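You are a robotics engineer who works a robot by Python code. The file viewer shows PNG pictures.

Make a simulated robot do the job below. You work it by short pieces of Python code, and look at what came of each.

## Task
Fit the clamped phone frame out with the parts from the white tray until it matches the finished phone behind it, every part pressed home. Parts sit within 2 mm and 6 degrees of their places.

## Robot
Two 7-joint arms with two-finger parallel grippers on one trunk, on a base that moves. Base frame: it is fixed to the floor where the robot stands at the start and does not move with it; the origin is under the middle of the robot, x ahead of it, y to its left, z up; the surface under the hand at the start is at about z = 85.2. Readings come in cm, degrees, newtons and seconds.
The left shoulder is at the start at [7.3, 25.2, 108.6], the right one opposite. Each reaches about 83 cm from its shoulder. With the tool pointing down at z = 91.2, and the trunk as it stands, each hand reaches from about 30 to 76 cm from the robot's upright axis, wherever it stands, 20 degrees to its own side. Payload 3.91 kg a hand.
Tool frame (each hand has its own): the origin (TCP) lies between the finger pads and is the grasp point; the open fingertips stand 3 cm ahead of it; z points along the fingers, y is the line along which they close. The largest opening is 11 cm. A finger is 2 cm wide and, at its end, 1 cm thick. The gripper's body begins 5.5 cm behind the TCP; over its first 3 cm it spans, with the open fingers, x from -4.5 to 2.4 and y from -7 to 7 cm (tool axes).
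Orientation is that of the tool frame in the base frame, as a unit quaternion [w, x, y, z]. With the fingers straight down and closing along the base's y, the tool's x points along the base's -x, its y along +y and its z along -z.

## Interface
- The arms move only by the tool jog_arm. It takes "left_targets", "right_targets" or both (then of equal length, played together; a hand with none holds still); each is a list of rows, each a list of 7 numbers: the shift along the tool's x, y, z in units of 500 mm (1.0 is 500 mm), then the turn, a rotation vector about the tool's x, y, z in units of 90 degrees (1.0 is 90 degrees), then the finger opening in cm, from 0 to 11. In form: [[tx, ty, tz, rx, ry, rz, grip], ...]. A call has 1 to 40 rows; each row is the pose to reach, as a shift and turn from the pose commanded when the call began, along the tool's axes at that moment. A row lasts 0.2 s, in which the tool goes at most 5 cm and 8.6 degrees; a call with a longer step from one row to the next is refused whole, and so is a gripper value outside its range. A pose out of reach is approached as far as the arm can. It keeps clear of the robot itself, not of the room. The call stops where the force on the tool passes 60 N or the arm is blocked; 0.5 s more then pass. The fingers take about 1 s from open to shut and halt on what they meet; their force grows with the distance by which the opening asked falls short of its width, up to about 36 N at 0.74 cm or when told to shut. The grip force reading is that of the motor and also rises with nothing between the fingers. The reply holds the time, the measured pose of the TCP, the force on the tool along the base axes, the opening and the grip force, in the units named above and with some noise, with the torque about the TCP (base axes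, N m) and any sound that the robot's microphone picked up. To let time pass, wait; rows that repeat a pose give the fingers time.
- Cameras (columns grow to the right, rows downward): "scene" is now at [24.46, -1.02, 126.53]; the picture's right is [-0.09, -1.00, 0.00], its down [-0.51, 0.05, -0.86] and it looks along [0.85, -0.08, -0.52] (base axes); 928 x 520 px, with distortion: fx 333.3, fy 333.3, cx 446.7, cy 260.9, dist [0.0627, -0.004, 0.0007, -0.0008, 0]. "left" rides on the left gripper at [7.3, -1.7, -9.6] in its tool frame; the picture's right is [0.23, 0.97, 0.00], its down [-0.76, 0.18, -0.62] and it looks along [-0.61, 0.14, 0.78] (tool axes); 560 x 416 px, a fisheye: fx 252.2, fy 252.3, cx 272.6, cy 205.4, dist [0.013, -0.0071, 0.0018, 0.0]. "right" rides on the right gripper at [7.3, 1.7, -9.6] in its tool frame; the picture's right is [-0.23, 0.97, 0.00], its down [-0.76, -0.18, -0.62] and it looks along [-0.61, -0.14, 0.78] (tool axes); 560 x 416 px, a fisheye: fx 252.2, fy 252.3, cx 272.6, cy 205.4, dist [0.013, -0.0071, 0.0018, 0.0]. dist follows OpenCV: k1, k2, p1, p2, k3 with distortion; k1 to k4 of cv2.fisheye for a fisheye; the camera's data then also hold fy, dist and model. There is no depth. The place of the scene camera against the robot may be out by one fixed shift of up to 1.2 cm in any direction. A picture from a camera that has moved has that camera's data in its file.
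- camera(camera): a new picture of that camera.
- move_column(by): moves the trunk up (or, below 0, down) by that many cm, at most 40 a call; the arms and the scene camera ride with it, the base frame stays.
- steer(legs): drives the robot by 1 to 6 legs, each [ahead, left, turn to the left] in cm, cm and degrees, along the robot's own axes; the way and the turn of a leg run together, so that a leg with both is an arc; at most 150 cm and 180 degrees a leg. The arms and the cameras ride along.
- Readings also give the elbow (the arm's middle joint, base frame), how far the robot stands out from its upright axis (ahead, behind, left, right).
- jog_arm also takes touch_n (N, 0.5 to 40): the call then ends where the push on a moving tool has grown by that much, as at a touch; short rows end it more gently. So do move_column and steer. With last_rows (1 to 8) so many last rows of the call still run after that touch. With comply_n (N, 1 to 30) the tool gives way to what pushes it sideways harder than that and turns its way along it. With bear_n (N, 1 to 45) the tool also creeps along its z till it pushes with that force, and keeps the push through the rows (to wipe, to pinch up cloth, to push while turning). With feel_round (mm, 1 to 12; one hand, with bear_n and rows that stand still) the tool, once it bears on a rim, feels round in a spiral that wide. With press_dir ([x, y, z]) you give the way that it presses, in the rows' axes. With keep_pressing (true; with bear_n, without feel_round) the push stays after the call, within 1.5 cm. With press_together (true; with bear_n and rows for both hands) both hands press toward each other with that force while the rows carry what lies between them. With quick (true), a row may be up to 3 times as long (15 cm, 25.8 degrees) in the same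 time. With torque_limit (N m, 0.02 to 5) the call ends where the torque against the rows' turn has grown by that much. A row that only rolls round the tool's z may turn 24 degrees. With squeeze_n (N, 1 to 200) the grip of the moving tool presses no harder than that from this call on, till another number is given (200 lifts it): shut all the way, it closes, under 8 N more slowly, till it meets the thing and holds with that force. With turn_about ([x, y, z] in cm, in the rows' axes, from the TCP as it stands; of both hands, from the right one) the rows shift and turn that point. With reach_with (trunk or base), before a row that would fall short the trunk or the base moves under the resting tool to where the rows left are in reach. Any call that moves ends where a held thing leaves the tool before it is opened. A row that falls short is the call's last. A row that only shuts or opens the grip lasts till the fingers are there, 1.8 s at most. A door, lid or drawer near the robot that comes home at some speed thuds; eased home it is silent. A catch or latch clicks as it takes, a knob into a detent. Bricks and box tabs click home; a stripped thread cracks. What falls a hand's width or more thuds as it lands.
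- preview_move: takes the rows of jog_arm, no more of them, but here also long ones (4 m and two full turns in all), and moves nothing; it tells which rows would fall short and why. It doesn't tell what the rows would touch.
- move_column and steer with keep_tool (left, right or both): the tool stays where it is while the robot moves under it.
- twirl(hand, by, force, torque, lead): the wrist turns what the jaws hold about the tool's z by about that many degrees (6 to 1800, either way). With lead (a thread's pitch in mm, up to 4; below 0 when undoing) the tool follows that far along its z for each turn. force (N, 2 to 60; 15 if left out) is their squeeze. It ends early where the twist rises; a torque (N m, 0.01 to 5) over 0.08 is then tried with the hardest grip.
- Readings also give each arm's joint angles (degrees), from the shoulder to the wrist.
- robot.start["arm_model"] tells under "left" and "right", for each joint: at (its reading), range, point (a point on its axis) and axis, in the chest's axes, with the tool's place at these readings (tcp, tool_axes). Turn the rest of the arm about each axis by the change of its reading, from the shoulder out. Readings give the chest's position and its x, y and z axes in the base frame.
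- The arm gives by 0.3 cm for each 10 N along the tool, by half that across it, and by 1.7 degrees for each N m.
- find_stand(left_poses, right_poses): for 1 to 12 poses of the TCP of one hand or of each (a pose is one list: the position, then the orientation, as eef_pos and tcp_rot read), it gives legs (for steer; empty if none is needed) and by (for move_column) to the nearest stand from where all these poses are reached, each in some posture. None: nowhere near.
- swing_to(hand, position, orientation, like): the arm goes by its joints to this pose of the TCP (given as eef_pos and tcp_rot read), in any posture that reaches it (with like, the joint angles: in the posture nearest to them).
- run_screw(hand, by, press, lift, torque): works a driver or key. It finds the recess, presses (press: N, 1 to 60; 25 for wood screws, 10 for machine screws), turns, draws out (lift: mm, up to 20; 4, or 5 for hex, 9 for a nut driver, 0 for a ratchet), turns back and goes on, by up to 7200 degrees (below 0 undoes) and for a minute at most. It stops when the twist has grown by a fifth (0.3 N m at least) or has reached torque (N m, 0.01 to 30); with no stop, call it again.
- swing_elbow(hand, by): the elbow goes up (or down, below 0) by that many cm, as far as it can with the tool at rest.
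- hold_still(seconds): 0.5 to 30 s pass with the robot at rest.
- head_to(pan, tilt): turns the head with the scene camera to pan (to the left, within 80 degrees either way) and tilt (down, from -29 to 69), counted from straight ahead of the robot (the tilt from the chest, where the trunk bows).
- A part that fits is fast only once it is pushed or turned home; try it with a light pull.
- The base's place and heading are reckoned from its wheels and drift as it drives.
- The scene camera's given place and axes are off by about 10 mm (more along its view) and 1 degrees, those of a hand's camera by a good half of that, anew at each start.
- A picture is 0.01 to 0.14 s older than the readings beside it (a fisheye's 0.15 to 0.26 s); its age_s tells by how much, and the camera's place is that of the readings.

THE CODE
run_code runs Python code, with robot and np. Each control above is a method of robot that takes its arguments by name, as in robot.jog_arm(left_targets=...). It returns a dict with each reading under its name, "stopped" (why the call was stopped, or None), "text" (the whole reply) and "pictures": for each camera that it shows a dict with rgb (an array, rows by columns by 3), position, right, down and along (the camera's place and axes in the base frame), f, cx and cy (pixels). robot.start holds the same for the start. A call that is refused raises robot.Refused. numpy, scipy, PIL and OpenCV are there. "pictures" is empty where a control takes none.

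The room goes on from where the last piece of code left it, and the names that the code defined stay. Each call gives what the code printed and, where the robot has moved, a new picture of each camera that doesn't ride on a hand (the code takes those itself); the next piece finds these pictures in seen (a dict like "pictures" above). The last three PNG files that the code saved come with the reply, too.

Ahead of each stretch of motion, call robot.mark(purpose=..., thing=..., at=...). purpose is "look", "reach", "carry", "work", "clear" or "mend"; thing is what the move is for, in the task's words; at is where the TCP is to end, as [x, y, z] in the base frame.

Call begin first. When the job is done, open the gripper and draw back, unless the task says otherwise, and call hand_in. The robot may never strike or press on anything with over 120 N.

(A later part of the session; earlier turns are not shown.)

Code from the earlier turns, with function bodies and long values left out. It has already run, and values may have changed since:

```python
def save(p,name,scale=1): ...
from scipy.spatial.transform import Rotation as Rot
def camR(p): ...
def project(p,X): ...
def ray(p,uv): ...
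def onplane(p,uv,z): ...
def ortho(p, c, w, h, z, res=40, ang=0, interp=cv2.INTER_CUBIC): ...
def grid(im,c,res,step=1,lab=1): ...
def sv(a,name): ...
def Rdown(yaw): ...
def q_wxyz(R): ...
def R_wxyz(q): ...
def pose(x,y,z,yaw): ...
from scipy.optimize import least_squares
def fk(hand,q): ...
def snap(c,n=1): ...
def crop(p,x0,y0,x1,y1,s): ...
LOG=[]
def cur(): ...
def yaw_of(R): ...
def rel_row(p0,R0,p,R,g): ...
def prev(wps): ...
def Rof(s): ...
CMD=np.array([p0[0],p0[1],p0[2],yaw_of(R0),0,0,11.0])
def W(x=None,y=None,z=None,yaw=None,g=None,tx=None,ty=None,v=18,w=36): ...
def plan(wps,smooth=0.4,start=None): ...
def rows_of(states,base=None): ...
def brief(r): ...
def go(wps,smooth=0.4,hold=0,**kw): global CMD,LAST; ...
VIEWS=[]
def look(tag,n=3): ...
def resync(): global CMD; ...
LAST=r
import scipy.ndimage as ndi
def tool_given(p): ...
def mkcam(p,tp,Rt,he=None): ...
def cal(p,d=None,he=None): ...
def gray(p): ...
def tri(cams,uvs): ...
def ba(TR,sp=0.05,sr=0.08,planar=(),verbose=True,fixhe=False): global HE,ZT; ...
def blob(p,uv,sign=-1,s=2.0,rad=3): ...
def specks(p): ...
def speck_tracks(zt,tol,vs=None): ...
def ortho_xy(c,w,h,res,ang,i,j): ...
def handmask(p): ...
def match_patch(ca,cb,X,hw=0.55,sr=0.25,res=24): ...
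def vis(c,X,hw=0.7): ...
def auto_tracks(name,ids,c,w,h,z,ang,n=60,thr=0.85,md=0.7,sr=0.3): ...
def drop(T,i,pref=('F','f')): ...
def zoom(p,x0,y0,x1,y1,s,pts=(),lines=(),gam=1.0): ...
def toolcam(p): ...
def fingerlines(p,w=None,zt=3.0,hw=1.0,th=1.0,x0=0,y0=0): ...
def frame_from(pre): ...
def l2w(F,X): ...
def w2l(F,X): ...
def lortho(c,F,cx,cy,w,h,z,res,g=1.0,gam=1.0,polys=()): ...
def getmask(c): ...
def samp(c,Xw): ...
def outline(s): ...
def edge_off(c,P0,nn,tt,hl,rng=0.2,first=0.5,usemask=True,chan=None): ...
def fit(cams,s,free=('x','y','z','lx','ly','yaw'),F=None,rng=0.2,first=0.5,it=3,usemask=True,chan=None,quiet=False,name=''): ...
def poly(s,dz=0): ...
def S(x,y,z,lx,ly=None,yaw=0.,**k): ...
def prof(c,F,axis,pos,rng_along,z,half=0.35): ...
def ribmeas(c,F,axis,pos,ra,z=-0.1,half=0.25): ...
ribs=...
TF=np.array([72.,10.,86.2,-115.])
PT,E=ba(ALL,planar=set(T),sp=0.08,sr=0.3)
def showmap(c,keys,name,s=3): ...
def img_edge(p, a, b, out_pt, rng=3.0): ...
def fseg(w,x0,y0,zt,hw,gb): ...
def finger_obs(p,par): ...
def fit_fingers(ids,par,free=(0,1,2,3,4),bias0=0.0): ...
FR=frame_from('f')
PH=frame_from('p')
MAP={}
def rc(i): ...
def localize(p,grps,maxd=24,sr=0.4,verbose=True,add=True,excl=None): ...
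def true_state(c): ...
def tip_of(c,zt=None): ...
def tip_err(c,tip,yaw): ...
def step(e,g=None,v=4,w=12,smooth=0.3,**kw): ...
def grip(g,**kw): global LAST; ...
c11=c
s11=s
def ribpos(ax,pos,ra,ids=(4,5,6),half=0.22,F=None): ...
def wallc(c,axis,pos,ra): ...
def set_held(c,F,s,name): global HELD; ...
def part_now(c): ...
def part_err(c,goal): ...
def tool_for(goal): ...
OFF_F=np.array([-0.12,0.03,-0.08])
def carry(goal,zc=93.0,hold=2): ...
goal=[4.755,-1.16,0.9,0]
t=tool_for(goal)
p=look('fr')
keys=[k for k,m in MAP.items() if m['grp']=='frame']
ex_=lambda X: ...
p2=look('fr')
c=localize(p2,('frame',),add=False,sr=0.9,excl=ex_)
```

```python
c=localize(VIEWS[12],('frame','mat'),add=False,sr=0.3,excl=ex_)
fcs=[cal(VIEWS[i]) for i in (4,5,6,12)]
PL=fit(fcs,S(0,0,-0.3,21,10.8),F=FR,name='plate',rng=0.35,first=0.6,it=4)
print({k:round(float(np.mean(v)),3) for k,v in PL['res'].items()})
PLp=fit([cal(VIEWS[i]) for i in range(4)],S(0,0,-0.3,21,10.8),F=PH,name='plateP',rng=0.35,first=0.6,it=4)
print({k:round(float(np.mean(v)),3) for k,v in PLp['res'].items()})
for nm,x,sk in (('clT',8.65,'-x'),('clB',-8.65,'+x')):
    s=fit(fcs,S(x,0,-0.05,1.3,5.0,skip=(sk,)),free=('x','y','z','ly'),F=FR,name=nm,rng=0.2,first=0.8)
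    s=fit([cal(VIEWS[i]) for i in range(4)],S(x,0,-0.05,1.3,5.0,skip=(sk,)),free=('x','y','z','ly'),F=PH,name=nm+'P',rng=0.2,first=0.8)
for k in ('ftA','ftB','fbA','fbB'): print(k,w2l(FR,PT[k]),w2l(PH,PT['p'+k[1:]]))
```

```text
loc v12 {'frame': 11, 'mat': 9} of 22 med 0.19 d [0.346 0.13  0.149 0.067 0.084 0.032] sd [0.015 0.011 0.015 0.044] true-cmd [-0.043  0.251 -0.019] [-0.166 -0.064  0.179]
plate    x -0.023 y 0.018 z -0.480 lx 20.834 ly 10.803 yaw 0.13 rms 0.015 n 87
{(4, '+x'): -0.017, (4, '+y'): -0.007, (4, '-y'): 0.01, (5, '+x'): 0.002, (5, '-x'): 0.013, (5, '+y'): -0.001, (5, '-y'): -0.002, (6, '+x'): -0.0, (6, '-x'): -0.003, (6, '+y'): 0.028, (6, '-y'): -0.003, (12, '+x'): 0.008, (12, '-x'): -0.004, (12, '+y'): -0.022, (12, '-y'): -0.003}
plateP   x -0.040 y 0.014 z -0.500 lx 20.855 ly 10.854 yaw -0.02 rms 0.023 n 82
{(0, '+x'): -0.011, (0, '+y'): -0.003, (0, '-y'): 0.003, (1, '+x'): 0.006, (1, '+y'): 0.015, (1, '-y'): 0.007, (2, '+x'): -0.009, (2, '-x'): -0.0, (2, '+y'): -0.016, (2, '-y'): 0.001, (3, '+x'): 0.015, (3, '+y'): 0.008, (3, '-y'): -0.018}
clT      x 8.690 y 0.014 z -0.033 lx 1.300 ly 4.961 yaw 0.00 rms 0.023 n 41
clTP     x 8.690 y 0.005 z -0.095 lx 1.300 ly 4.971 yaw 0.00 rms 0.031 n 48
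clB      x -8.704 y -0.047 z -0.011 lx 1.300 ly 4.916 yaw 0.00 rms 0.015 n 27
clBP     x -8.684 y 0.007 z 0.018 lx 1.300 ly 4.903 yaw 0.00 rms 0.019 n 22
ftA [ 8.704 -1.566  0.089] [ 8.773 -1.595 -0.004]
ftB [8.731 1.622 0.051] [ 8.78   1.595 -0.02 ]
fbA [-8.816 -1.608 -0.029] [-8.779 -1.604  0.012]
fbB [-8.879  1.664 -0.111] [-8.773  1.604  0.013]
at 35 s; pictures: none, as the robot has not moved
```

```python
SCR={'ftA':(8.777,-1.6,0),'ftB':(8.777,1.6,0),'fbA':(-8.777,-1.6,0),'fbB':(-8.777,1.6,0)}
PLATE=dict(PLp,yaw=0.,x=-0.035,y=0.012,lx=20.85,ly=10.84,z=-0.495,nseg={'x':8,'y':14})
RIBS={}   # name: axis,pos,(a,b),z
COVERED=set()
def occluded(c,Xw):
    # ray from the camera to Xw passes through the held part?
    if HELD is None or c['id']<HELD['view']: return False
    a=c['Rt'].inv().apply(c['position']-c['tp']); b=c['Rt'].inv().apply(Xw-c['tp']); s=HELD['s']
    Q=a+(b-a)*(HELD['pt'][2]-a[2])/(b[2]-a[2])-HELD['pt']; lx,ly=(s['lx'],s['ly']) if abs(abs(HELD['dyaw'])-90)>45 else (s['ly'],s['lx'])
    return abs(Q[0])<lx/2+0.55 and abs(Q[1])<ly/2+0.45
def line_obs(c,F,rng):
    O=[]; RF=Rot.from_euler('z',F[3],degrees=True); cp=w2l(F,c['position'])
    for nm,P0,nn,tt,hl in outline(PLATE):
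        if np.linalg.norm(P0-cp)>23 or occluded(c,l2w(F,P0)): continue
        near=(cp-P0)@nn>-0.3
        e=edge_off(c,l2w(F,P0),RF.apply(nn),RF.apply(tt),hl,rng,0.6)
        if e is not None: O.append((P0,nn,tt,project(c,l2w(F,P0+nn*e[0])),0.45 if near else 0.3,'pl'))
    for k,(ax,pos,ra,z) in RIBS.items():
        if k in COVERED: continue
        n=max(1,int(round((ra[1]-ra[0])/0.9))); ed=np.linspace(ra[0],ra[1],n+1)
        for a,b in zip(ed[:-1],ed[1:]):
            P0=np.zeros(3); P0[ax]=pos; P0[1-ax]=(a+b)/2; P0[2]=z; nn=np.eye(3)[ax]; tt=np.eye(3)[1-ax]
            if occluded(c,l2w(F,P0)): continue
            m=ribmeas(c,F,ax,pos,(a,b),z,0.22)
            if m is None or m[2]<0.25 or abs(m[3])>0.9: continue
            O.append((P0,nn,tt,project(c,l2w(F,P0+nn*(m[0]-pos))),0.2,k))
    return O
def screw_obs(c,F):
    O=[]
    for k,X in SCR.items():
        Xw=l2w(F,X)
        if not vis(c,Xw,0.25) or occluded(c,Xw): continue
        im=ortho(c,Xw[:2],1.6,1.6,Xw[2],25).astype(np.float32).mean(2); L=ndi.gaussian_filter(im,7)-ndi.gaussian_filter(im,3.5)
        w=L[14:27,14:27]; i,j=np.unravel_index(w.argmax(),w.shape); i+=14; j+=14
        if L[i,j]<6 or i in(14,26) or j in (14,26): continue
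        dj=0.5*(L[i,j-1]-L[i,j+1])/(L[i,j-1]-2*L[i,j]+L[i,j+1]); di=0.5*(L[i-1,j]-L[i+1,j])/(L[i-1,j]-2*L[i,j]+L[i+1,j])
        O.append((Xw,project(c,np.r_[Xw[0]-(i+di-20)/25,Xw[1]-(j+dj-20)/25,Xw[2]]),0.25))
    return O
def patch_obs(p,c,grps,sr,maxd=24):
    O=[]; refs={}
    for k,m in MAP.items():
        X=m['X']
        if m['grp'] not in grps or m.get('dead') or np.linalg.norm(X-c['position'])>maxd or not vis(c,X,0.55) or occluded(c,X): continue
        v=X-c['position']; dv=np.linalg.norm(v); v/=dv; best=None
        for i in m['obs']:
            if i==p['id']: continue
            if i not in refs: refs[i]=rc(i)
            u=X-refs[i]['position']; du=np.linalg.norm(u); a=np.degrees(np.arccos(np.clip(u@v/du,-1,1)))+0.03*i+0.5*max(0,du-dv)
            if best is None or a<best[0]: best=(a,i)
        if best is None: continue
        Y,s=match_patch(refs[best[1]],c,X,hw=0.5,sr=sr)
        if s>0.82: O.append((X,project(c,Y),0.14+0.003*best[0]+0.8*(1-s),k))
    return O
def prior_pose(p):
    tp,Rt=tool_given(p); Rm=Rot.concatenate([Rt,Rof(p['cmd'])]).mean()
    return np.r_[(p['eef']*2+p['cmd'][:3]+tp)/4-tp,(Rm*Rt.inv()).as_rotvec(degrees=True)]
def loc(p,where='frame',first=True,verbose=True,add=False,grps=None):
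    d0=prior_pose(p)
    if first: p['d']=d0.copy()
    grps=grps or (('frame','mat') if where=='frame' else ('tray','mat'))
    for it in range(0 if first else 1,3):
        c=cal(p); PO=patch_obs(p,c,grps,0.6 if it==0 else 0.17) if it<2 else PO
        LO=line_obs(c,FR,0.2 if it==1 else 0.12) if where=='frame' and it>0 else []
        SO=screw_obs(c,FR) if where=='frame' and it>0 else []
        pts=[o[:3] for o in PO]+SO
        if len(pts)+len(LO)<4: print('loc: too few matches',len(pts)); return None
        Xs=np.array([o[0] for o in pts]).reshape(-1,3); U=np.array([o[1] for o in pts]).reshape(-1,2); sg=np.array([o[2] for o in pts])
        if LO:
            LA=l2w(FR,np.array([o[0]-0.2*o[2] for o in LO])); LB=l2w(FR,np.array([o[0]+0.2*o[2] for o in LO])); LU=np.array([o[3] for o in LO]); Ls=np.array([o[4] for o in LO])
        def f(d):
            cc=cal(p,d); r=[((project(cc,Xs)-U)/sg[:,None]).ravel()] if len(pts) else []
            if LO:
                a=project(cc,LA); t=project(cc,LB)-a; t/=np.linalg.norm(t,axis=1)[:,None]; r.append(((LU-a)[:,0]*t[:,1]-(LU-a)[:,1]*t[:,0])/Ls)
            return np.concatenate(r+[(d-d0)/np.array([0.3,0.3,0.3,0.25,0.25,0.8])])
        sol=least_squares(f,p['d'],loss='soft_l1',f_scale=1.0); sol=least_squares(f,sol.x,loss='cauchy',f_scale=1.5); p['d']=sol.x
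    c=cal(p); e=np.linalg.norm(project(c,Xs)-U,axis=1); cov=np.linalg.inv(sol.jac.T@sol.jac)
    p['PO']=[(o[3],o[1],e_) for o,e_ in zip(PO,e)]
    if add:
        for k,u,e_ in p['PO']:
            if e_<0.3: MAP[k]['obs'][p['id']]=u
    if verbose:
        gs={g:'%d/%d'%(sum(1 for k,u,e_ in p['PO'] if MAP[k]['grp']==g and e_<0.45),sum(1 for k,u,e_ in p['PO'] if MAP[k]['grp']==g)) for g in grps}
        le=np.abs(sol.fun[2*len(pts):-6]*Ls) if LO else np.zeros(1)
        print('loc v%d'%p['id'],gs,'scr',e[len(PO):].round(2),'lines %d (%.2f)'%(len(LO),np.median(le)),'pts %.2f'%np.median(e),'sd',np.sqrt(np.diag(cov))[[0,1,2,5]],'true-cmd',c['tp']-p['cmd'][:3],(c['Rt']*Rof(p['cmd']).inv()).as_rotvec(degrees=True).round(2))
    return c
for k in SCR: MAP.pop(k,None)
HELD['view']=11
for rep in range(3):
    for i in (4,5,6,12): c=loc(VIEWS[i],first=False,verbose=rep==2,add=(rep==1 and i==12))
    for k,m in MAP.items():
        ids=[i for i in m['obs'] if i in (4,5,6,12)]
        if m['grp']=='frame' and ids:
            m['X']=np.mean([onplane(cal(VIEWS[i]),m['obs'][i],FR[2]-0.1)[0] for i in ids],0)
        if m['grp']=='mat' and len(ids)>=2:
            m['X']=np.mean([onplane(cal(VIEWS[i]),m['obs'][i],ZT)[0] for i in ids],0)
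fc={i:cal(VIEWS[i]) for i in (4,5,6)}
R_={}
for k,(ax,pos,ra) in ribs.items():
    pos=pos+(-0.065 if ax==0 else 0.028); ra=tuple(np.array(ra)+(0.028 if ax==0 else -0.065))
    R_[k]=ribpos(ax,pos,ra); R_[k]=ribpos(ax,R_[k],ra)
    if k not in ('c12','c23','mbT'): RIBS[k]=(ax,R_[k],ra,-0.1)
print({k:round(v,3) for k,v in R_.items()})
```

```text
loc v4 {'frame': '27/29', 'mat': '8/8'} scr [0.22 0.36] lines 21 (0.09) pts 0.17 sd [0.013 0.017 0.01  0.03 ] true-cmd [-0.121  0.137 -0.032] [-0.02  0.16 -0.01]
loc v5 {'frame': '27/30', 'mat': '4/5'} scr [0.3  0.22 0.49] lines 30 (0.20) pts 0.22 sd [0.009 0.012 0.01  0.031] true-cmd [-0.067  0.1   -0.142] [ 0.04 -0.21 -0.65]
loc v6 {'frame': '18/21', 'mat': '14/14'} scr [0.41 0.23 0.46] lines 33 (0.17) pts 0.19 sd [0.009 0.008 0.007 0.026] true-cmd [-0.057 -0.104 -0.134] [-0.17 -0.06 -1.14]
loc v12 {'frame': '9/10', 'mat': '8/10'} scr [0.23 0.42 0.52] lines 26 (0.13) pts 0.20 sd [0.011 0.011 0.016 0.039] true-cmd [-0.091  0.251 -0.032] [-0.12 -0.32  0.08]
{'batL': 2.98, 'batR': -3.002, 'batT': 2.652, 'batB': -4.716, 'mbL': 1.077, 'mbB': 2.87, 'mbT': 6.642, 'c1L': 3.145, 'c1R': 1.556, 'c1T': 7.465, 'c12': 5.805, 'c2L': 2.986, 'c2R': 1.701, 'c23': 4.373, 'c3L': 2.883, 'c3R': 1.798, 'c3B': 3.215, 'oL': 0.836, 'oR': -0.042, 'eL': -1.173, 'eR': -2.841, 'vL': 1.35, 'vR': 0.367, 'vT': -5.133, 'vB': -6.114, 'spR': 1.336, 'sbL': 0.36, 'spT': -4.935, 'sbT': -4.927}
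at 35 s; pictures: none, as the robot has not moved
```

```python
def retri(grp,ids0):
    out=[]
    for k,m in MAP.items():
        ids=[i for i in m['obs'] if i in ids0]
        if m['grp']==grp and len(ids)>=2:
            cs=[cal(VIEWS[i]) for i in ids]; D=np.array([ray(c_,m['obs'][i])[0] for c_,i in zip(cs,ids)])
            if np.degrees(np.arccos((D@D.T).min()))>12: out.append(w2l(FR,tri(cs,[m['obs'][i] for i in ids])))
    return np.array(out)
A=retri('frame',(4,5,6,12)); print(len(A),np.median(A[:,2]),np.linalg.lstsq(np.c_[A[:,:2],np.ones(len(A))],A[:,2],rcond=None)[0])
A=retri('mat',(4,5,6,12)); print(len(A),np.median(A[:,2]),ZT-FR[2])
def slip(p,hw=None):
    # shift of the held part in the hand picture against the picture at the grip (tool cm)
    a=toolcam(VIEWS[HELD['view']]); b=toolcam(p); s=HELD['s']; 
    for q in (a,b): # look from above in a flipped frame so that ortho() works
        q['position']=q['position']*[-1,1,-1]; q['right']=q['right']*[-1,1,-1]; q['down']=q['down']*[-1,1,-1]; q['along']=q['along']*[-1,1,-1]
    X=HELD['pt']*[-1,1,-1]; hw=hw or max(0.3,min(s['lx'],s['ly'])/2-0.15)
    Y,sc=match_patch(a,b,X,hw=hw,sr=0.25,res=30)
    print('slip',None if Y is None else ((Y-X)*[-1,1,-1]).round(3),'ncc %.2f'%sc)
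slip(VIEWS[12])
c=cal(VIEWS[12]); e=part_err(c,[4.756,-1.16,0.9,0])
```

```text
31 -0.10883782732344116 [-0.002 -0.005 -0.105]
11 -2.248868486691194 -2.2309641442785306
slip [-0.002 -0.002 -0.   ] ncc 0.96
part at [ 4.537 -1.193  0.948  0.084] err [ 0.219  0.033 -0.048 -0.084] tip z 0.653 tilt [-0.001 -0.346]
at 35 s; pictures: none, as the robot has not moved
```

```python
MBG=[4.756,-1.16,0.45,0]
e=part_err(c,MBG)
step(e,v=2,hold=2)
p=look('fr'); c=loc(p); slip(p); e=part_err(c,MBG)
sv(zoom(p,170,100,370,230,7,gam=0.8),'v.png')
```

```text
part at [ 4.537 -1.193  0.948  0.084] err [ 0.219  0.033 -0.498 -0.084] tip z 0.653 tilt [-0.001 -0.346]
t 35.7 pos [61.2, -33.61, 90.32] yaw -20.28 F [0.5, -0.9, 0.6] M [0.01, -0.03, 0.02] w 3.59 gf 6.8 elb z 106.65 q [116.4, 46.0, -81.0, 90.4, 86.6, -95.6, 78.7]
   stopped: None {'left_mean force': [-0.27, -0.04, 0.2], 'right_mean force': [0.48, 0.13, -0.02], "left joints allow a turn about the tool's z of": [250.0, -90.0]}
loc v14 {'frame': '12/14', 'mat': '9/11'} scr [0.54 0.52] lines 38 (0.14) pts 0.13 sd [0.008 0.006 0.011 0.028] true-cmd [ 0.028  0.156 -0.085] [-0.19 -0.32  0.16]
slip [-0.002 -0.003 -0.   ] ncc 0.96
part at [ 4.807 -1.014  0.398  0.078] err [-0.051 -0.146  0.052 -0.078] tip z 0.103 tilt [ 0.068 -0.363]
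at 36 s; pictures: scene, v.png
```

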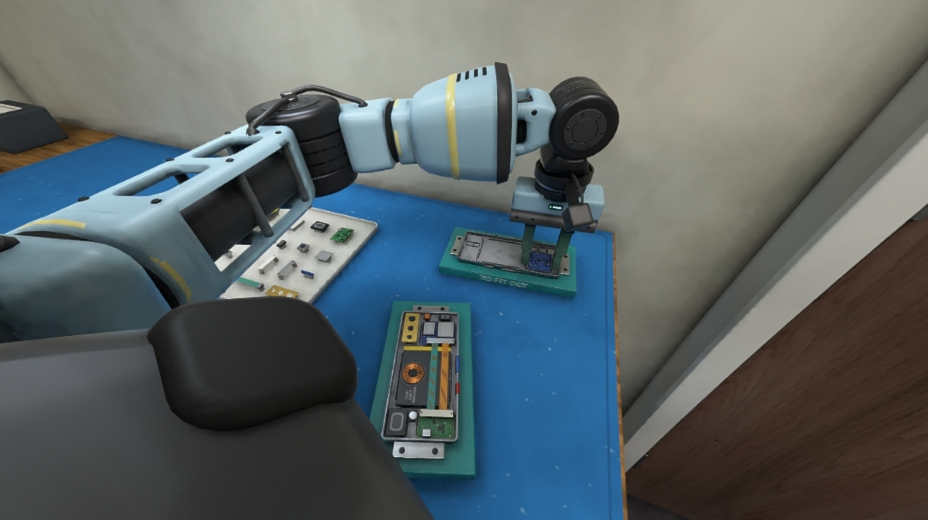

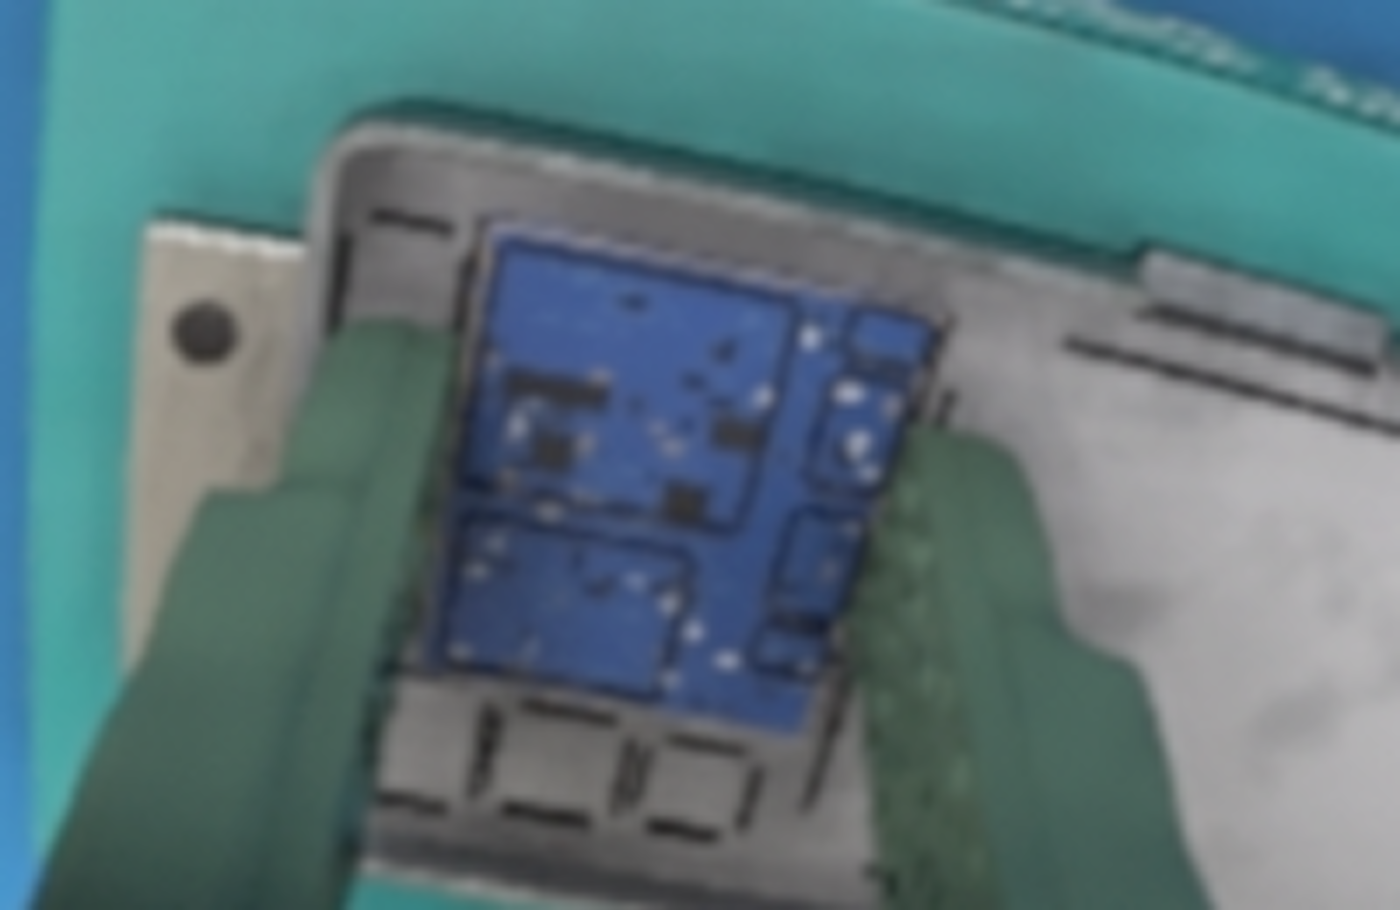

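```python
MBG=[4.756,-1.16,0.36,0]
e=part_err(c,MBG)
step(e,v=1.5,hold=2)
p=look('fr'); c=loc(p); e=part_err(c,MBG); print(p['eef']-p['cmd'][:3], LAST['chest position'])
```

```text
part at [ 4.807 -1.014  0.398  0.078] err [-0.051 -0.146 -0.038 -0.078] tip z 0.103 tilt [ 0.068 -0.363]
t 36.8 pos [61.06, -33.38, 90.39] yaw -20.28 F [-0.2, 0.0, 0.0] M [-0.04, -0.01, 0.02] w 3.59 gf 6.4 elb z 106.92 q [116.4, 46.2, -80.9, 90.8, 86.6, -95.6, 78.9]
   stopped: None {'left_mean force': [0.02, -0.39, -0.17], 'right_mean force': [0.07, 0.01, 0.45], "left joints allow a turn about the tool's z of": [250.0, -90.0]}
loc v15 {'frame': '11/12', 'mat': '8/10'} scr [0.41 0.51] lines 37 (0.16) pts 0.14 sd [0.008 0.007 0.011 0.029] true-cmd [ 0.013  0.162 -0.053] [-0.27 -0.3   0.22]
part at [ 4.759 -1.175  0.392  0.057] err [-0.003  0.015 -0.032 -0.057] tip z 0.098 tilt [ 0.144 -0.379]
[-0.139  0.083 -0.126] [9.11, -7.61, 109.21]
at 37 s; pictures: scene
```

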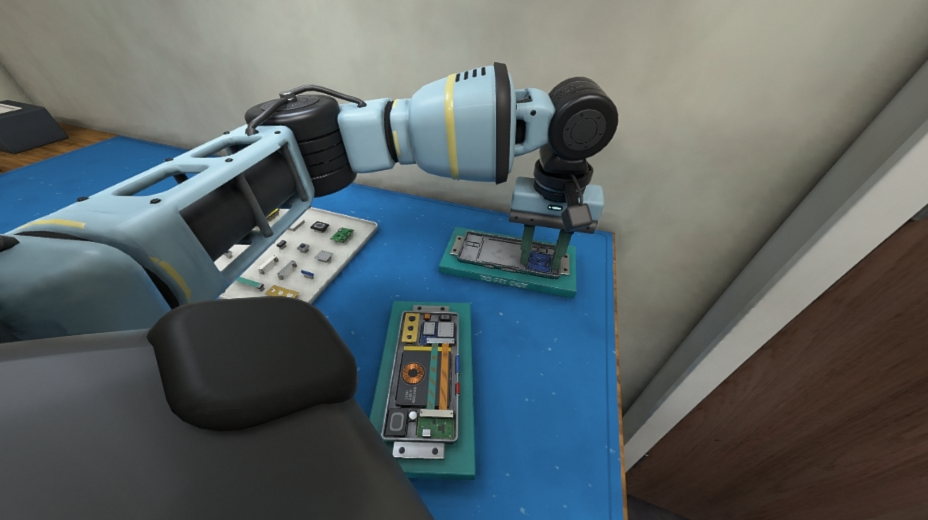

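```python
def feel(dz,touch=2.5,v=0.3,**kw):
    global CMD,LAST
    n=int(np.ceil(abs(dz)/(v*0.2))); st=np.array([CMD+np.array([0,0,dz*(k+1)/n,0,0,0,0]) for k in range(n)])
    z0=LAST['left_eef_pos'][2]; t0=LAST['t']
    r=robot.jog_arm(left_targets=rows_of(st),touch_n=touch,**kw); LAST=r; LOG.append(r); brief(r)
    if r['stopped']: CMD[2]+=max(dz,r['left_eef_pos'][2]-z0-max(0,r['left_wrist_force'][2])*0.03)
    else: CMD=st[-1].copy()
    return r
r=feel(-0.42)
print([l for l in r['text'].split('\n') if not l.startswith(('left_','right_','chest','head','robot','stands','trunk'))])
p=look('fr'); c=loc(p); slip(p); e=part_err(c,MBG)
```

```text
t 37.7 pos [61.09, -33.5, 90.44] yaw -20.28 F [1.0, 0.3, -0.1] M [0.01, 0.02, 0.02] w 3.59 gf 5.7 elb z 106.32 q [116.4, 46.0, -80.9, 90.6, 86.6, -95.6, 78.8]
   stopped: stopped in row 2 (left hand): the force on the tool changed by as much as was asked; the commanded pose now lies on the row's line, as far along as the tool got {"left joints allow a turn about the tool's z of": [250.0, -90.0], 'stopped in row 2 (left hand)': "the force on the tool changed by as much as was asked; the commanded pose now lies on the row's line, as far along as the tool got"}
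['t: 37.7', "left joints allow a turn about the tool's z of: [250.0, -90.0]", "stopped in row 2 (left hand): the force on the tool changed by as much as was asked; the commanded pose now lies on the row's line, as far along as the tool got"]
loc v16 {'frame': '11/13', 'mat': '9/9'} scr [0.4  0.41] lines 36 (0.15) pts 0.14 sd [0.008 0.007 0.011 0.028] true-cmd [ 0.013  0.077 -0.153] [-0.23 -0.3   0.2 ]
slip [-0.002 -0.003 -0.   ] ncc 0.96
part at [ 4.837 -1.147  0.342  0.04 ] err [-0.081 -0.013  0.018 -0.04 ] tip z 0.048 tilt [ 0.109 -0.357]
at 38 s; pictures: scene
```

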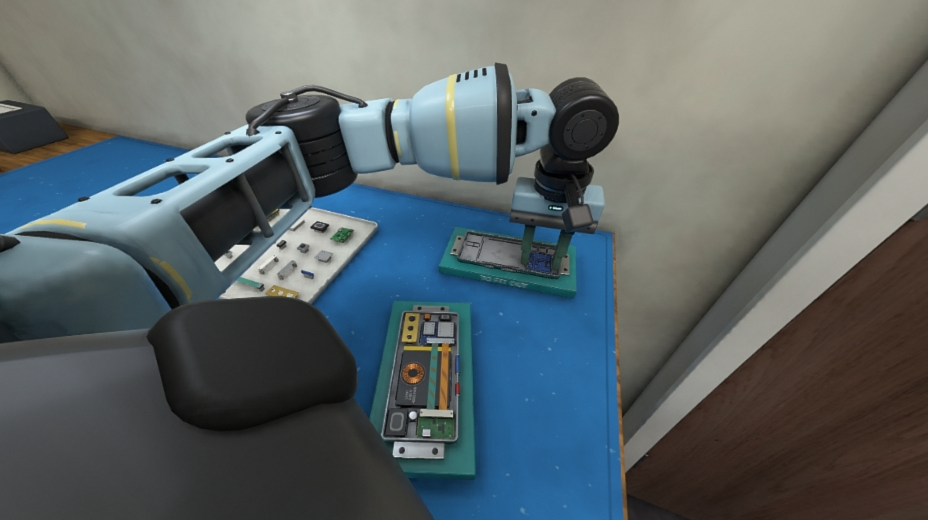

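```python
CMD[2]=VIEWS[15]['cmd'][2]-0.05
e=part_err(c,[4.756,-1.16,0.26,0])
step(e,v=1.0,hold=3)
p=look('fr'); c=loc(p); slip(p); e=part_err(c,MBG)
```

```text
part at [ 4.837 -1.147  0.342  0.04 ] err [-0.081 -0.013 -0.082 -0.04 ] tip z 0.048 tilt [ 0.109 -0.357]
t 39.0 pos [61.2, -33.34, 90.35] yaw -20.28 F [-0.1, -0.7, 2.7] M [0.09, 0.02, -0.03] w 3.59 gf 6.2 elb z 106.54 q [116.3, 46.2, -80.9, 90.7, 86.6, -95.6, 78.9]
   stopped: None {'left_mean force': [-0.03, -0.48, 2.51], 'right_mean force': [-0.03, 0.09, -0.16], "left joints allow a turn about the tool's z of": [250.0, -90.0]}
loc v17 {'frame': '13/13', 'mat': '9/9'} scr [0.44 0.42] lines 36 (0.16) pts 0.13 sd [0.008 0.007 0.012 0.029] true-cmd [0.006 0.101 0.025] [-0.21 -0.31  0.26]
slip [-0.002 -0.003 -0.   ] ncc 0.96
part at [ 4.735 -1.175  0.338  0.059] err [ 0.021  0.015  0.022 -0.059] tip z 0.043 tilt [ 0.094 -0.361]
at 39 s; pictures: scene
```

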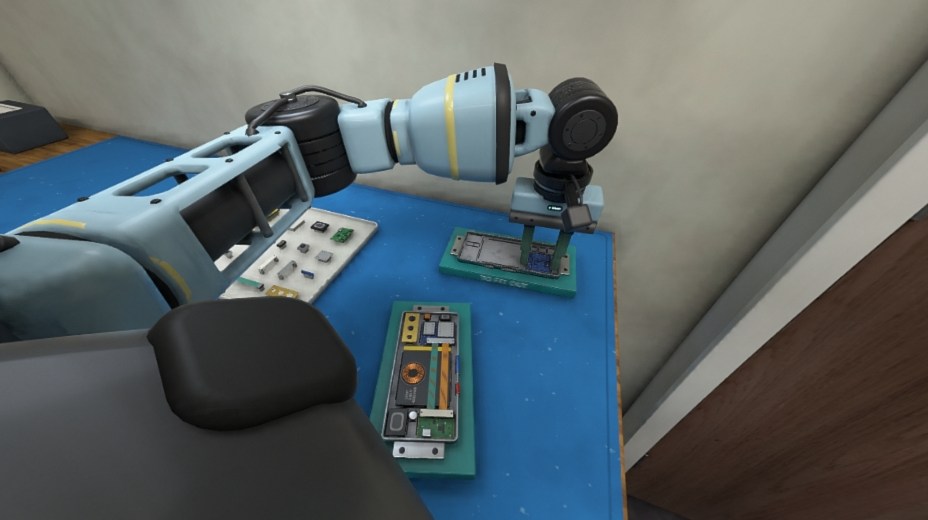

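```python
ZTIP=3.2
e=part_err(c,[4.756,-1.16,0.338+0.1,0]); e[3]=0
step(e,v=1.0,hold=1)
p=look('fr'); c=loc(p); e=part_err(c,MBG)
```

```text
part at [ 4.735 -1.175  0.338  0.059] err [ 0.021  0.015  0.1   -0.059] tip z -0.057 tilt [ 0.094 -0.361]
t 39.9 pos [61.2, -33.33, 90.36] yaw -20.28 F [-0.3, -1.2, 1.5] M [0.02, -0.02, -0.06] w 3.59 gf 5.8 elb z 106.54 q [116.3, 46.2, -80.9, 90.8, 86.6, -95.6, 78.9]
   stopped: None {"left joints allow a turn about the tool's z of": [250.0, -90.0]}
loc v18 {'frame': '11/12', 'mat': '9/10'} scr [0.36 0.42] lines 36 (0.15) pts 0.12 sd [0.008 0.006 0.011 0.027] true-cmd [-0.005  0.126 -0.075] [-0.17 -0.29  0.24]
part at [ 4.735 -1.18   0.338  0.039] err [ 0.021  0.02   0.022 -0.039] tip z -0.056 tilt [ 0.062 -0.329]
at 40 s; pictures: scene
```

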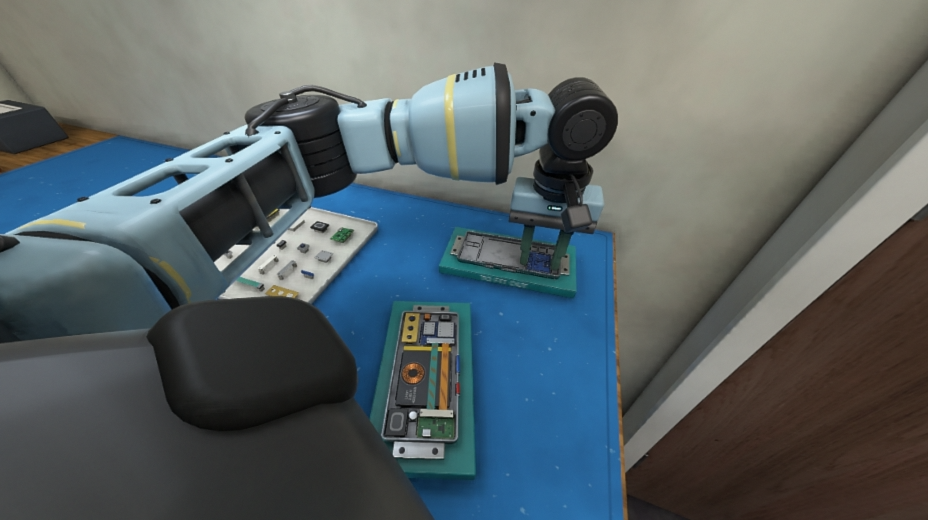

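```python
r=grip(3.93)
print([l for l in r['text'].split('\n') if not l.startswith(('left_','right_','chest','head','robot','stands','trunk'))])
p=look('fr'); c=loc(p)
s=fit([c],S(4.756,-1.16,-0.05,3.55,4.28),free=('x','y','lx','ly','yaw'),F=FR,name='mb',first=0.9,usemask='edge',chan=(-1,0,1))
sv(np.hstack([zoom(p,200,110,340,220,7,gam=0.8),lortho(c,FR,4.756,-1.16,6,5.5,-0.05,140,polys=[poly(S(4.756,-1.16,-0.05,3.59,4.3))],gam=0.8)]),'v.png')
```

```text
t 40.7 pos [61.2, -33.33, 90.36] yaw -20.28 F [0.6, -0.2, 0.2] M [0.02, 0.02, -0.01] w 3.96 gf 0.1 elb z 106.54 q [116.3, 46.2, -80.9, 90.8, 86.6, -95.6, 78.9]
   stopped: None {'left_mean force': [-0.23, 0.0, -0.12], 'right_mean force': [-0.05, 0.14, 0.14], "left joints allow a turn about the tool's z of": [250.0, -90.0]}
['t: 40.7', "left joints allow a turn about the tool's z of: [250.0, -90.0]"]
loc v19 {'frame': '12/13', 'mat': '9/10'} scr [0.4  0.42] lines 36 (0.18) pts 0.15 sd [0.008 0.007 0.011 0.028] true-cmd [-0.003  0.133 -0.073] [-0.23 -0.27  0.25]
mb       x 4.683 y -0.940 z -0.050 lx 3.475 ly 4.101 yaw -0.68 rms 0.054 n 26
at 41 s; pictures: scene, v.png
```

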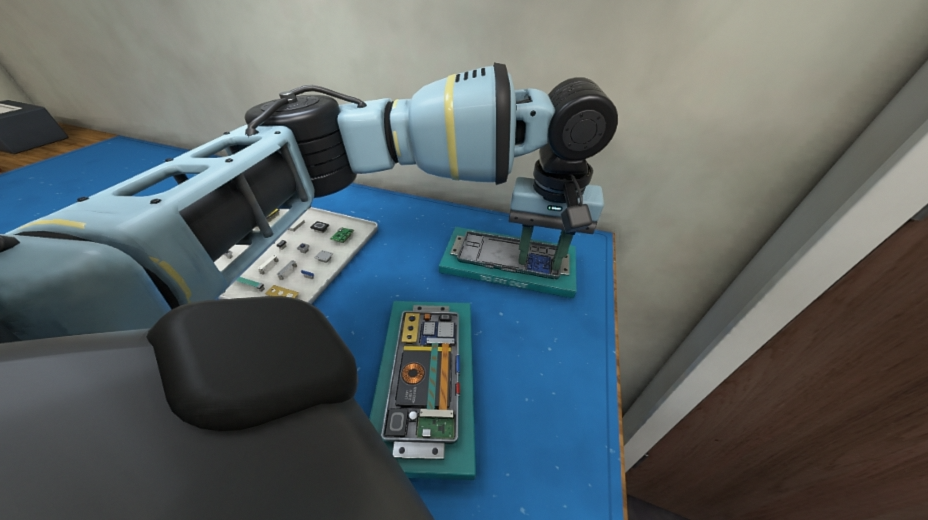

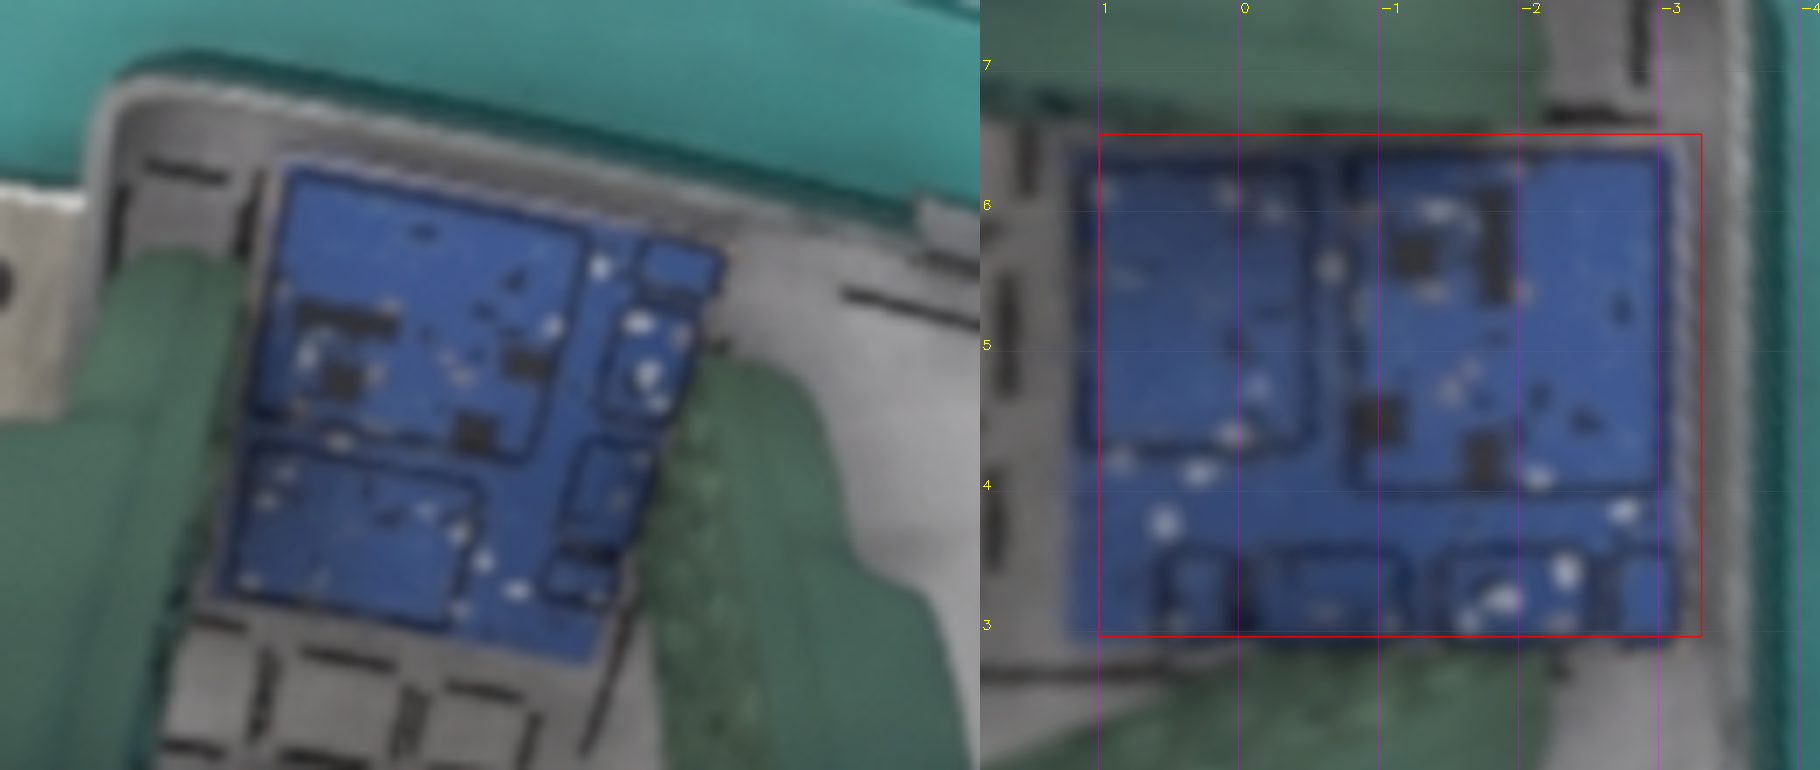

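```python
slip(p)
p2=look('fr'); c2=loc(p2); slip(p2); print(p2['age_s'])
sv(np.hstack([zoom(VIEWS[18],215,120,325,215,8,gam=0.8),zoom(p2,215,120,325,215,8,gam=0.8)]),'v.png')
```

```text
slip [-0.002 -0.003 -0.   ] ncc 0.96
loc v20 {'frame': '12/13', 'mat': '9/10'} scr [0.42 0.42] lines 36 (0.19) pts 0.16 sd [0.008 0.007 0.011 0.029] true-cmd [-0.002  0.133 -0.073] [-0.22 -0.27  0.26]
slip [-0.002 -0.003 -0.   ] ncc 0.96
0.207
at 41 s; pictures: v.png
```

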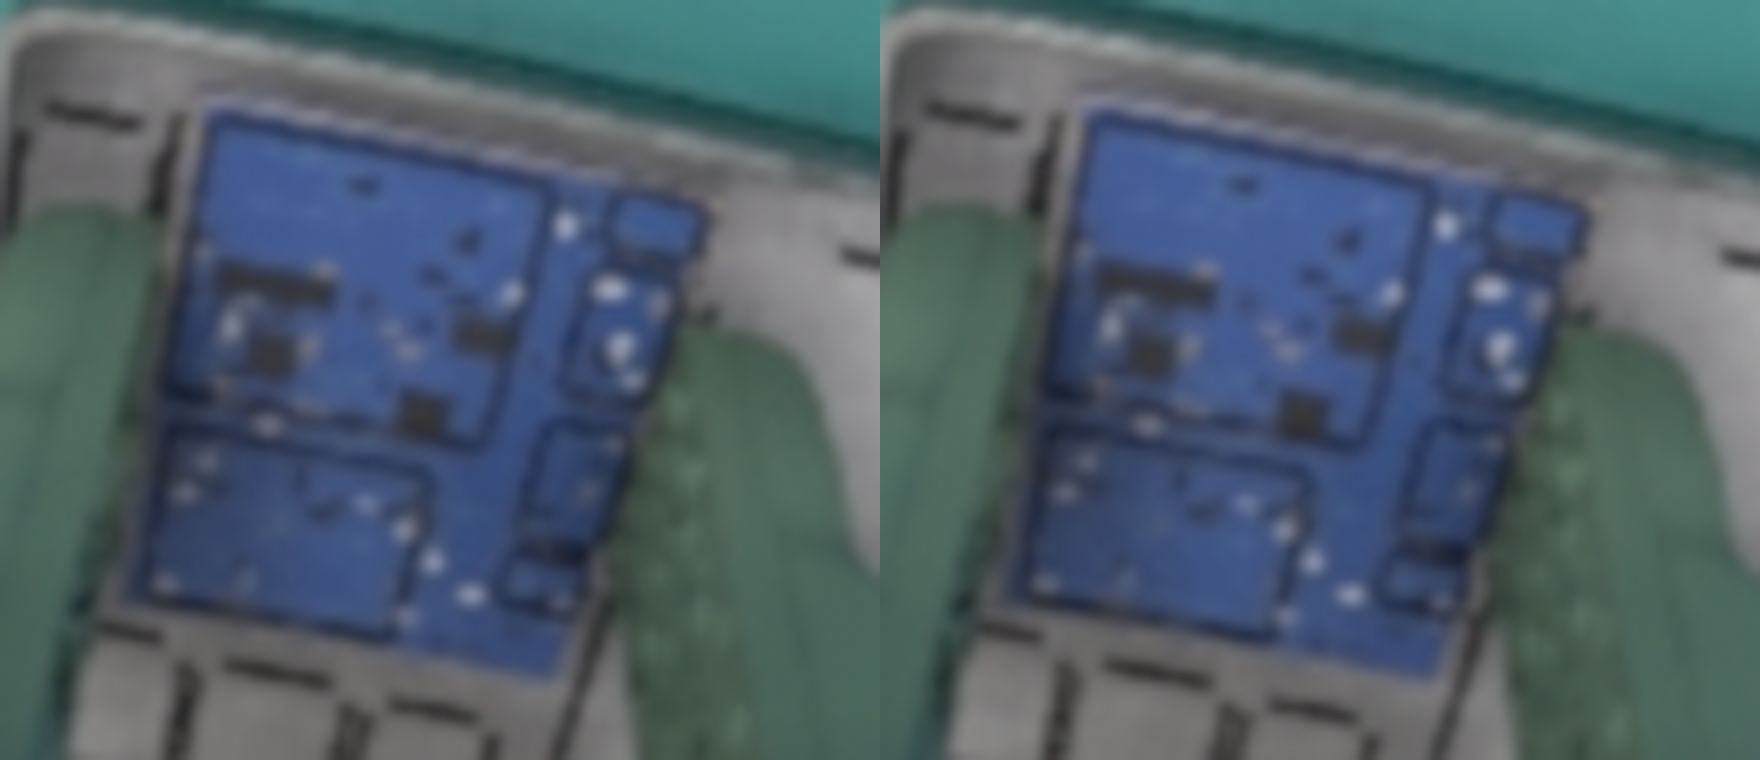

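```python
HELD=None
robot.mark(purpose="work",thing="blue main board",at=[float(CMD[0]),float(CMD[1]),float(CMD[2])])
go([W(z=CMD[2]+0.7,v=3),W(g=1.2)],smooth=0.2,hold=3)
p=look('fr'); c=loc(p)
s=fit([c],S(4.756,-1.16,-0.05,3.55,4.28),free=('x','y','lx','ly','yaw'),F=FR,name='mb',first=0.9,usemask=True,chan=(-1,0,1))
sv(np.hstack([zoom(p,200,110,340,220,7,gam=0.8),lortho(c,FR,4.756,-1.16,6,5.5,-0.05,140,polys=[poly(S(4.756,-1.16,-0.05,3.59,4.3))],gam=0.8)]),'v.png')
```

```text
t 43.8 pos [61.13, -33.52, 91.18] yaw -20.28 F [0.1, 0.6, 0.2] M [0.01, 0.01, -0.03] w 1.15 gf 0.1 elb z 106.82 q [117.0, 45.9, -80.5, 90.4, 87.0, -96.8, 78.8]
   stopped: None {'left_mean force': [-0.11, -0.15, 0.1], 'right_mean force': [0.0, 0.04, -0.2], "left joints allow a turn about the tool's z of": [250.0, -90.0]}
loc v21 {'frame': '7/10', 'mat': '7/9'} scr [0.37 0.27 0.44 0.45] lines 39 (0.14) pts 0.14 sd [0.009 0.009 0.014 0.031] true-cmd [-0.002  0.117 -0.036] [ 0.2  -0.33  0.26]
mb       x 4.677 y -1.099 z -0.050 lx 3.350 ly 4.248 yaw 2.73 rms 0.027 n 8
at 44 s; pictures: scene, v.png
```

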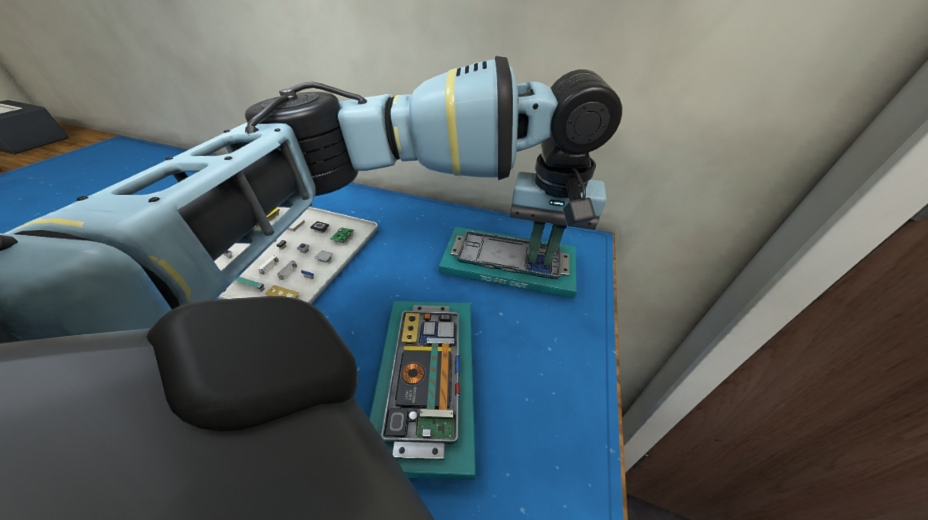

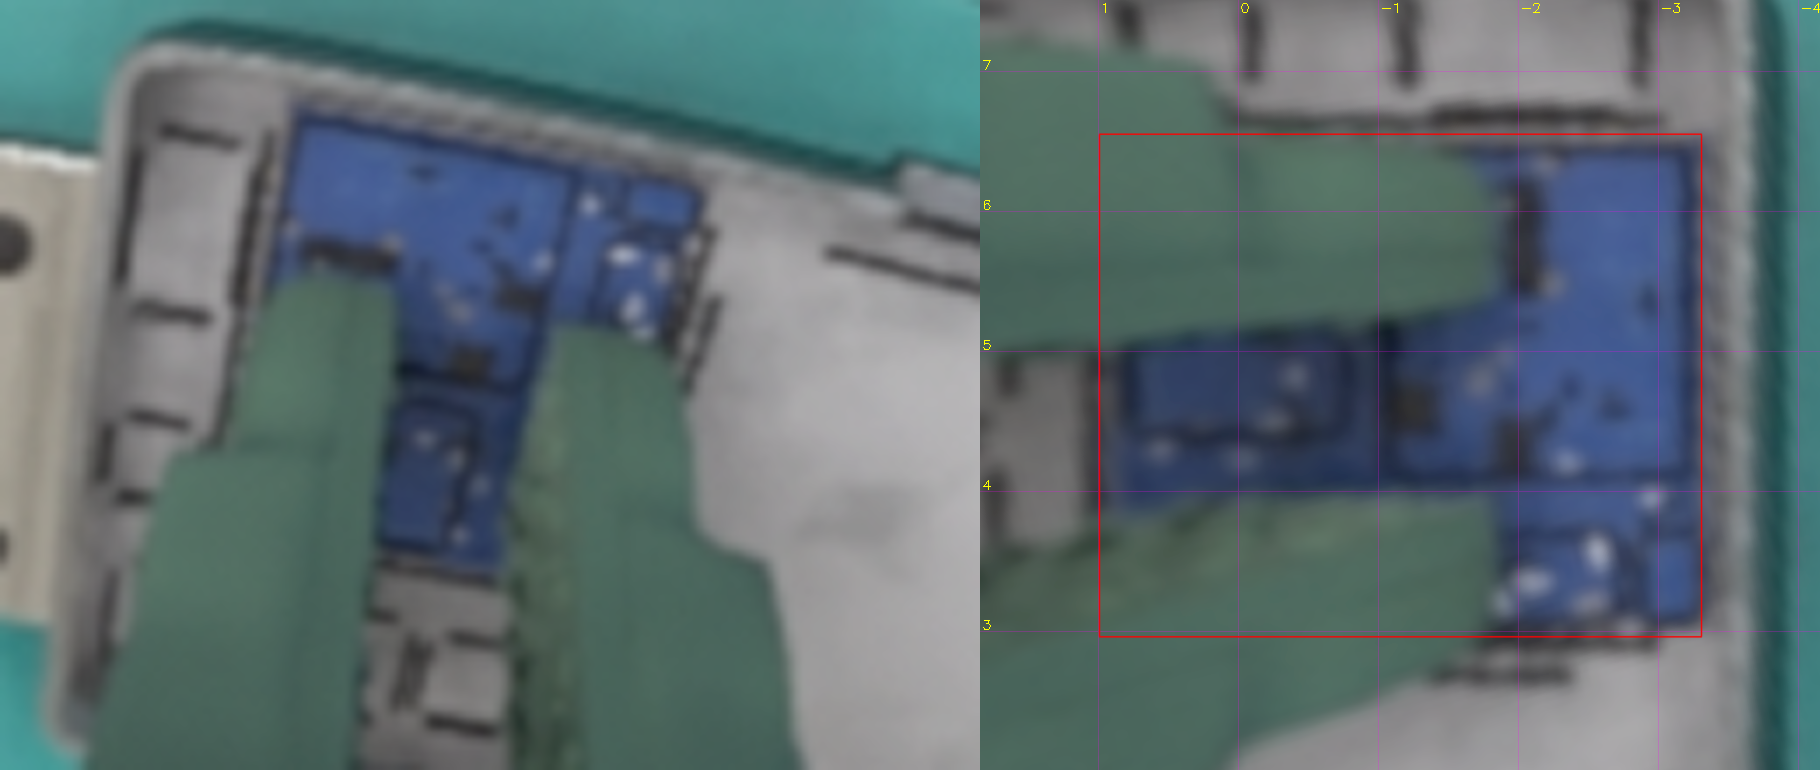

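```python
def extra(r): return [l for l in r['text'].split('\n') if not l.startswith(('t:','left_','right_','chest','head','robot','stands','trunk','left joints'))]
tz=w2l(FR,tip_of(c))[2]; print(tz)
r=go([W(z=CMD[2]-(tz-0.15),v=2),W(z=CMD[2]-(tz+0.33),v=0.6)],smooth=0.2,hold=2)
print(extra(r))
p=look('fr'); c=loc(p); print(w2l(FR,tip_of(c)))
```

```text
0.6826349319633778
t 45.7 pos [61.21, -33.38, 90.35] yaw -20.28 F [-0.8, 0.6, 6.4] M [0.04, 0.01, -0.02] w 1.15 gf 0.0 elb z 106.77 q [116.2, 46.0, -80.6, 90.5, 86.4, -96.0, 78.8]
   stopped: None {'left_mean force': [0.63, 0.75, 5.8], 'right_mean force': [0.03, -0.47, -0.13], "left joints allow a turn about the tool's z of": [250.0, -90.0], 'heard': 'snap'}
['heard: snap']
loc v22 {'frame': '9/11', 'mat': '8/10'} scr [0.31 0.22 0.46 0.39] lines 37 (0.16) pts 0.11 sd [0.008 0.007 0.012 0.026] true-cmd [-0.008  0.097  0.269] [ 0.1  -0.41  0.27]
[ 4.727 -1.219 -0.025]
at 46 s; pictures: scene
```

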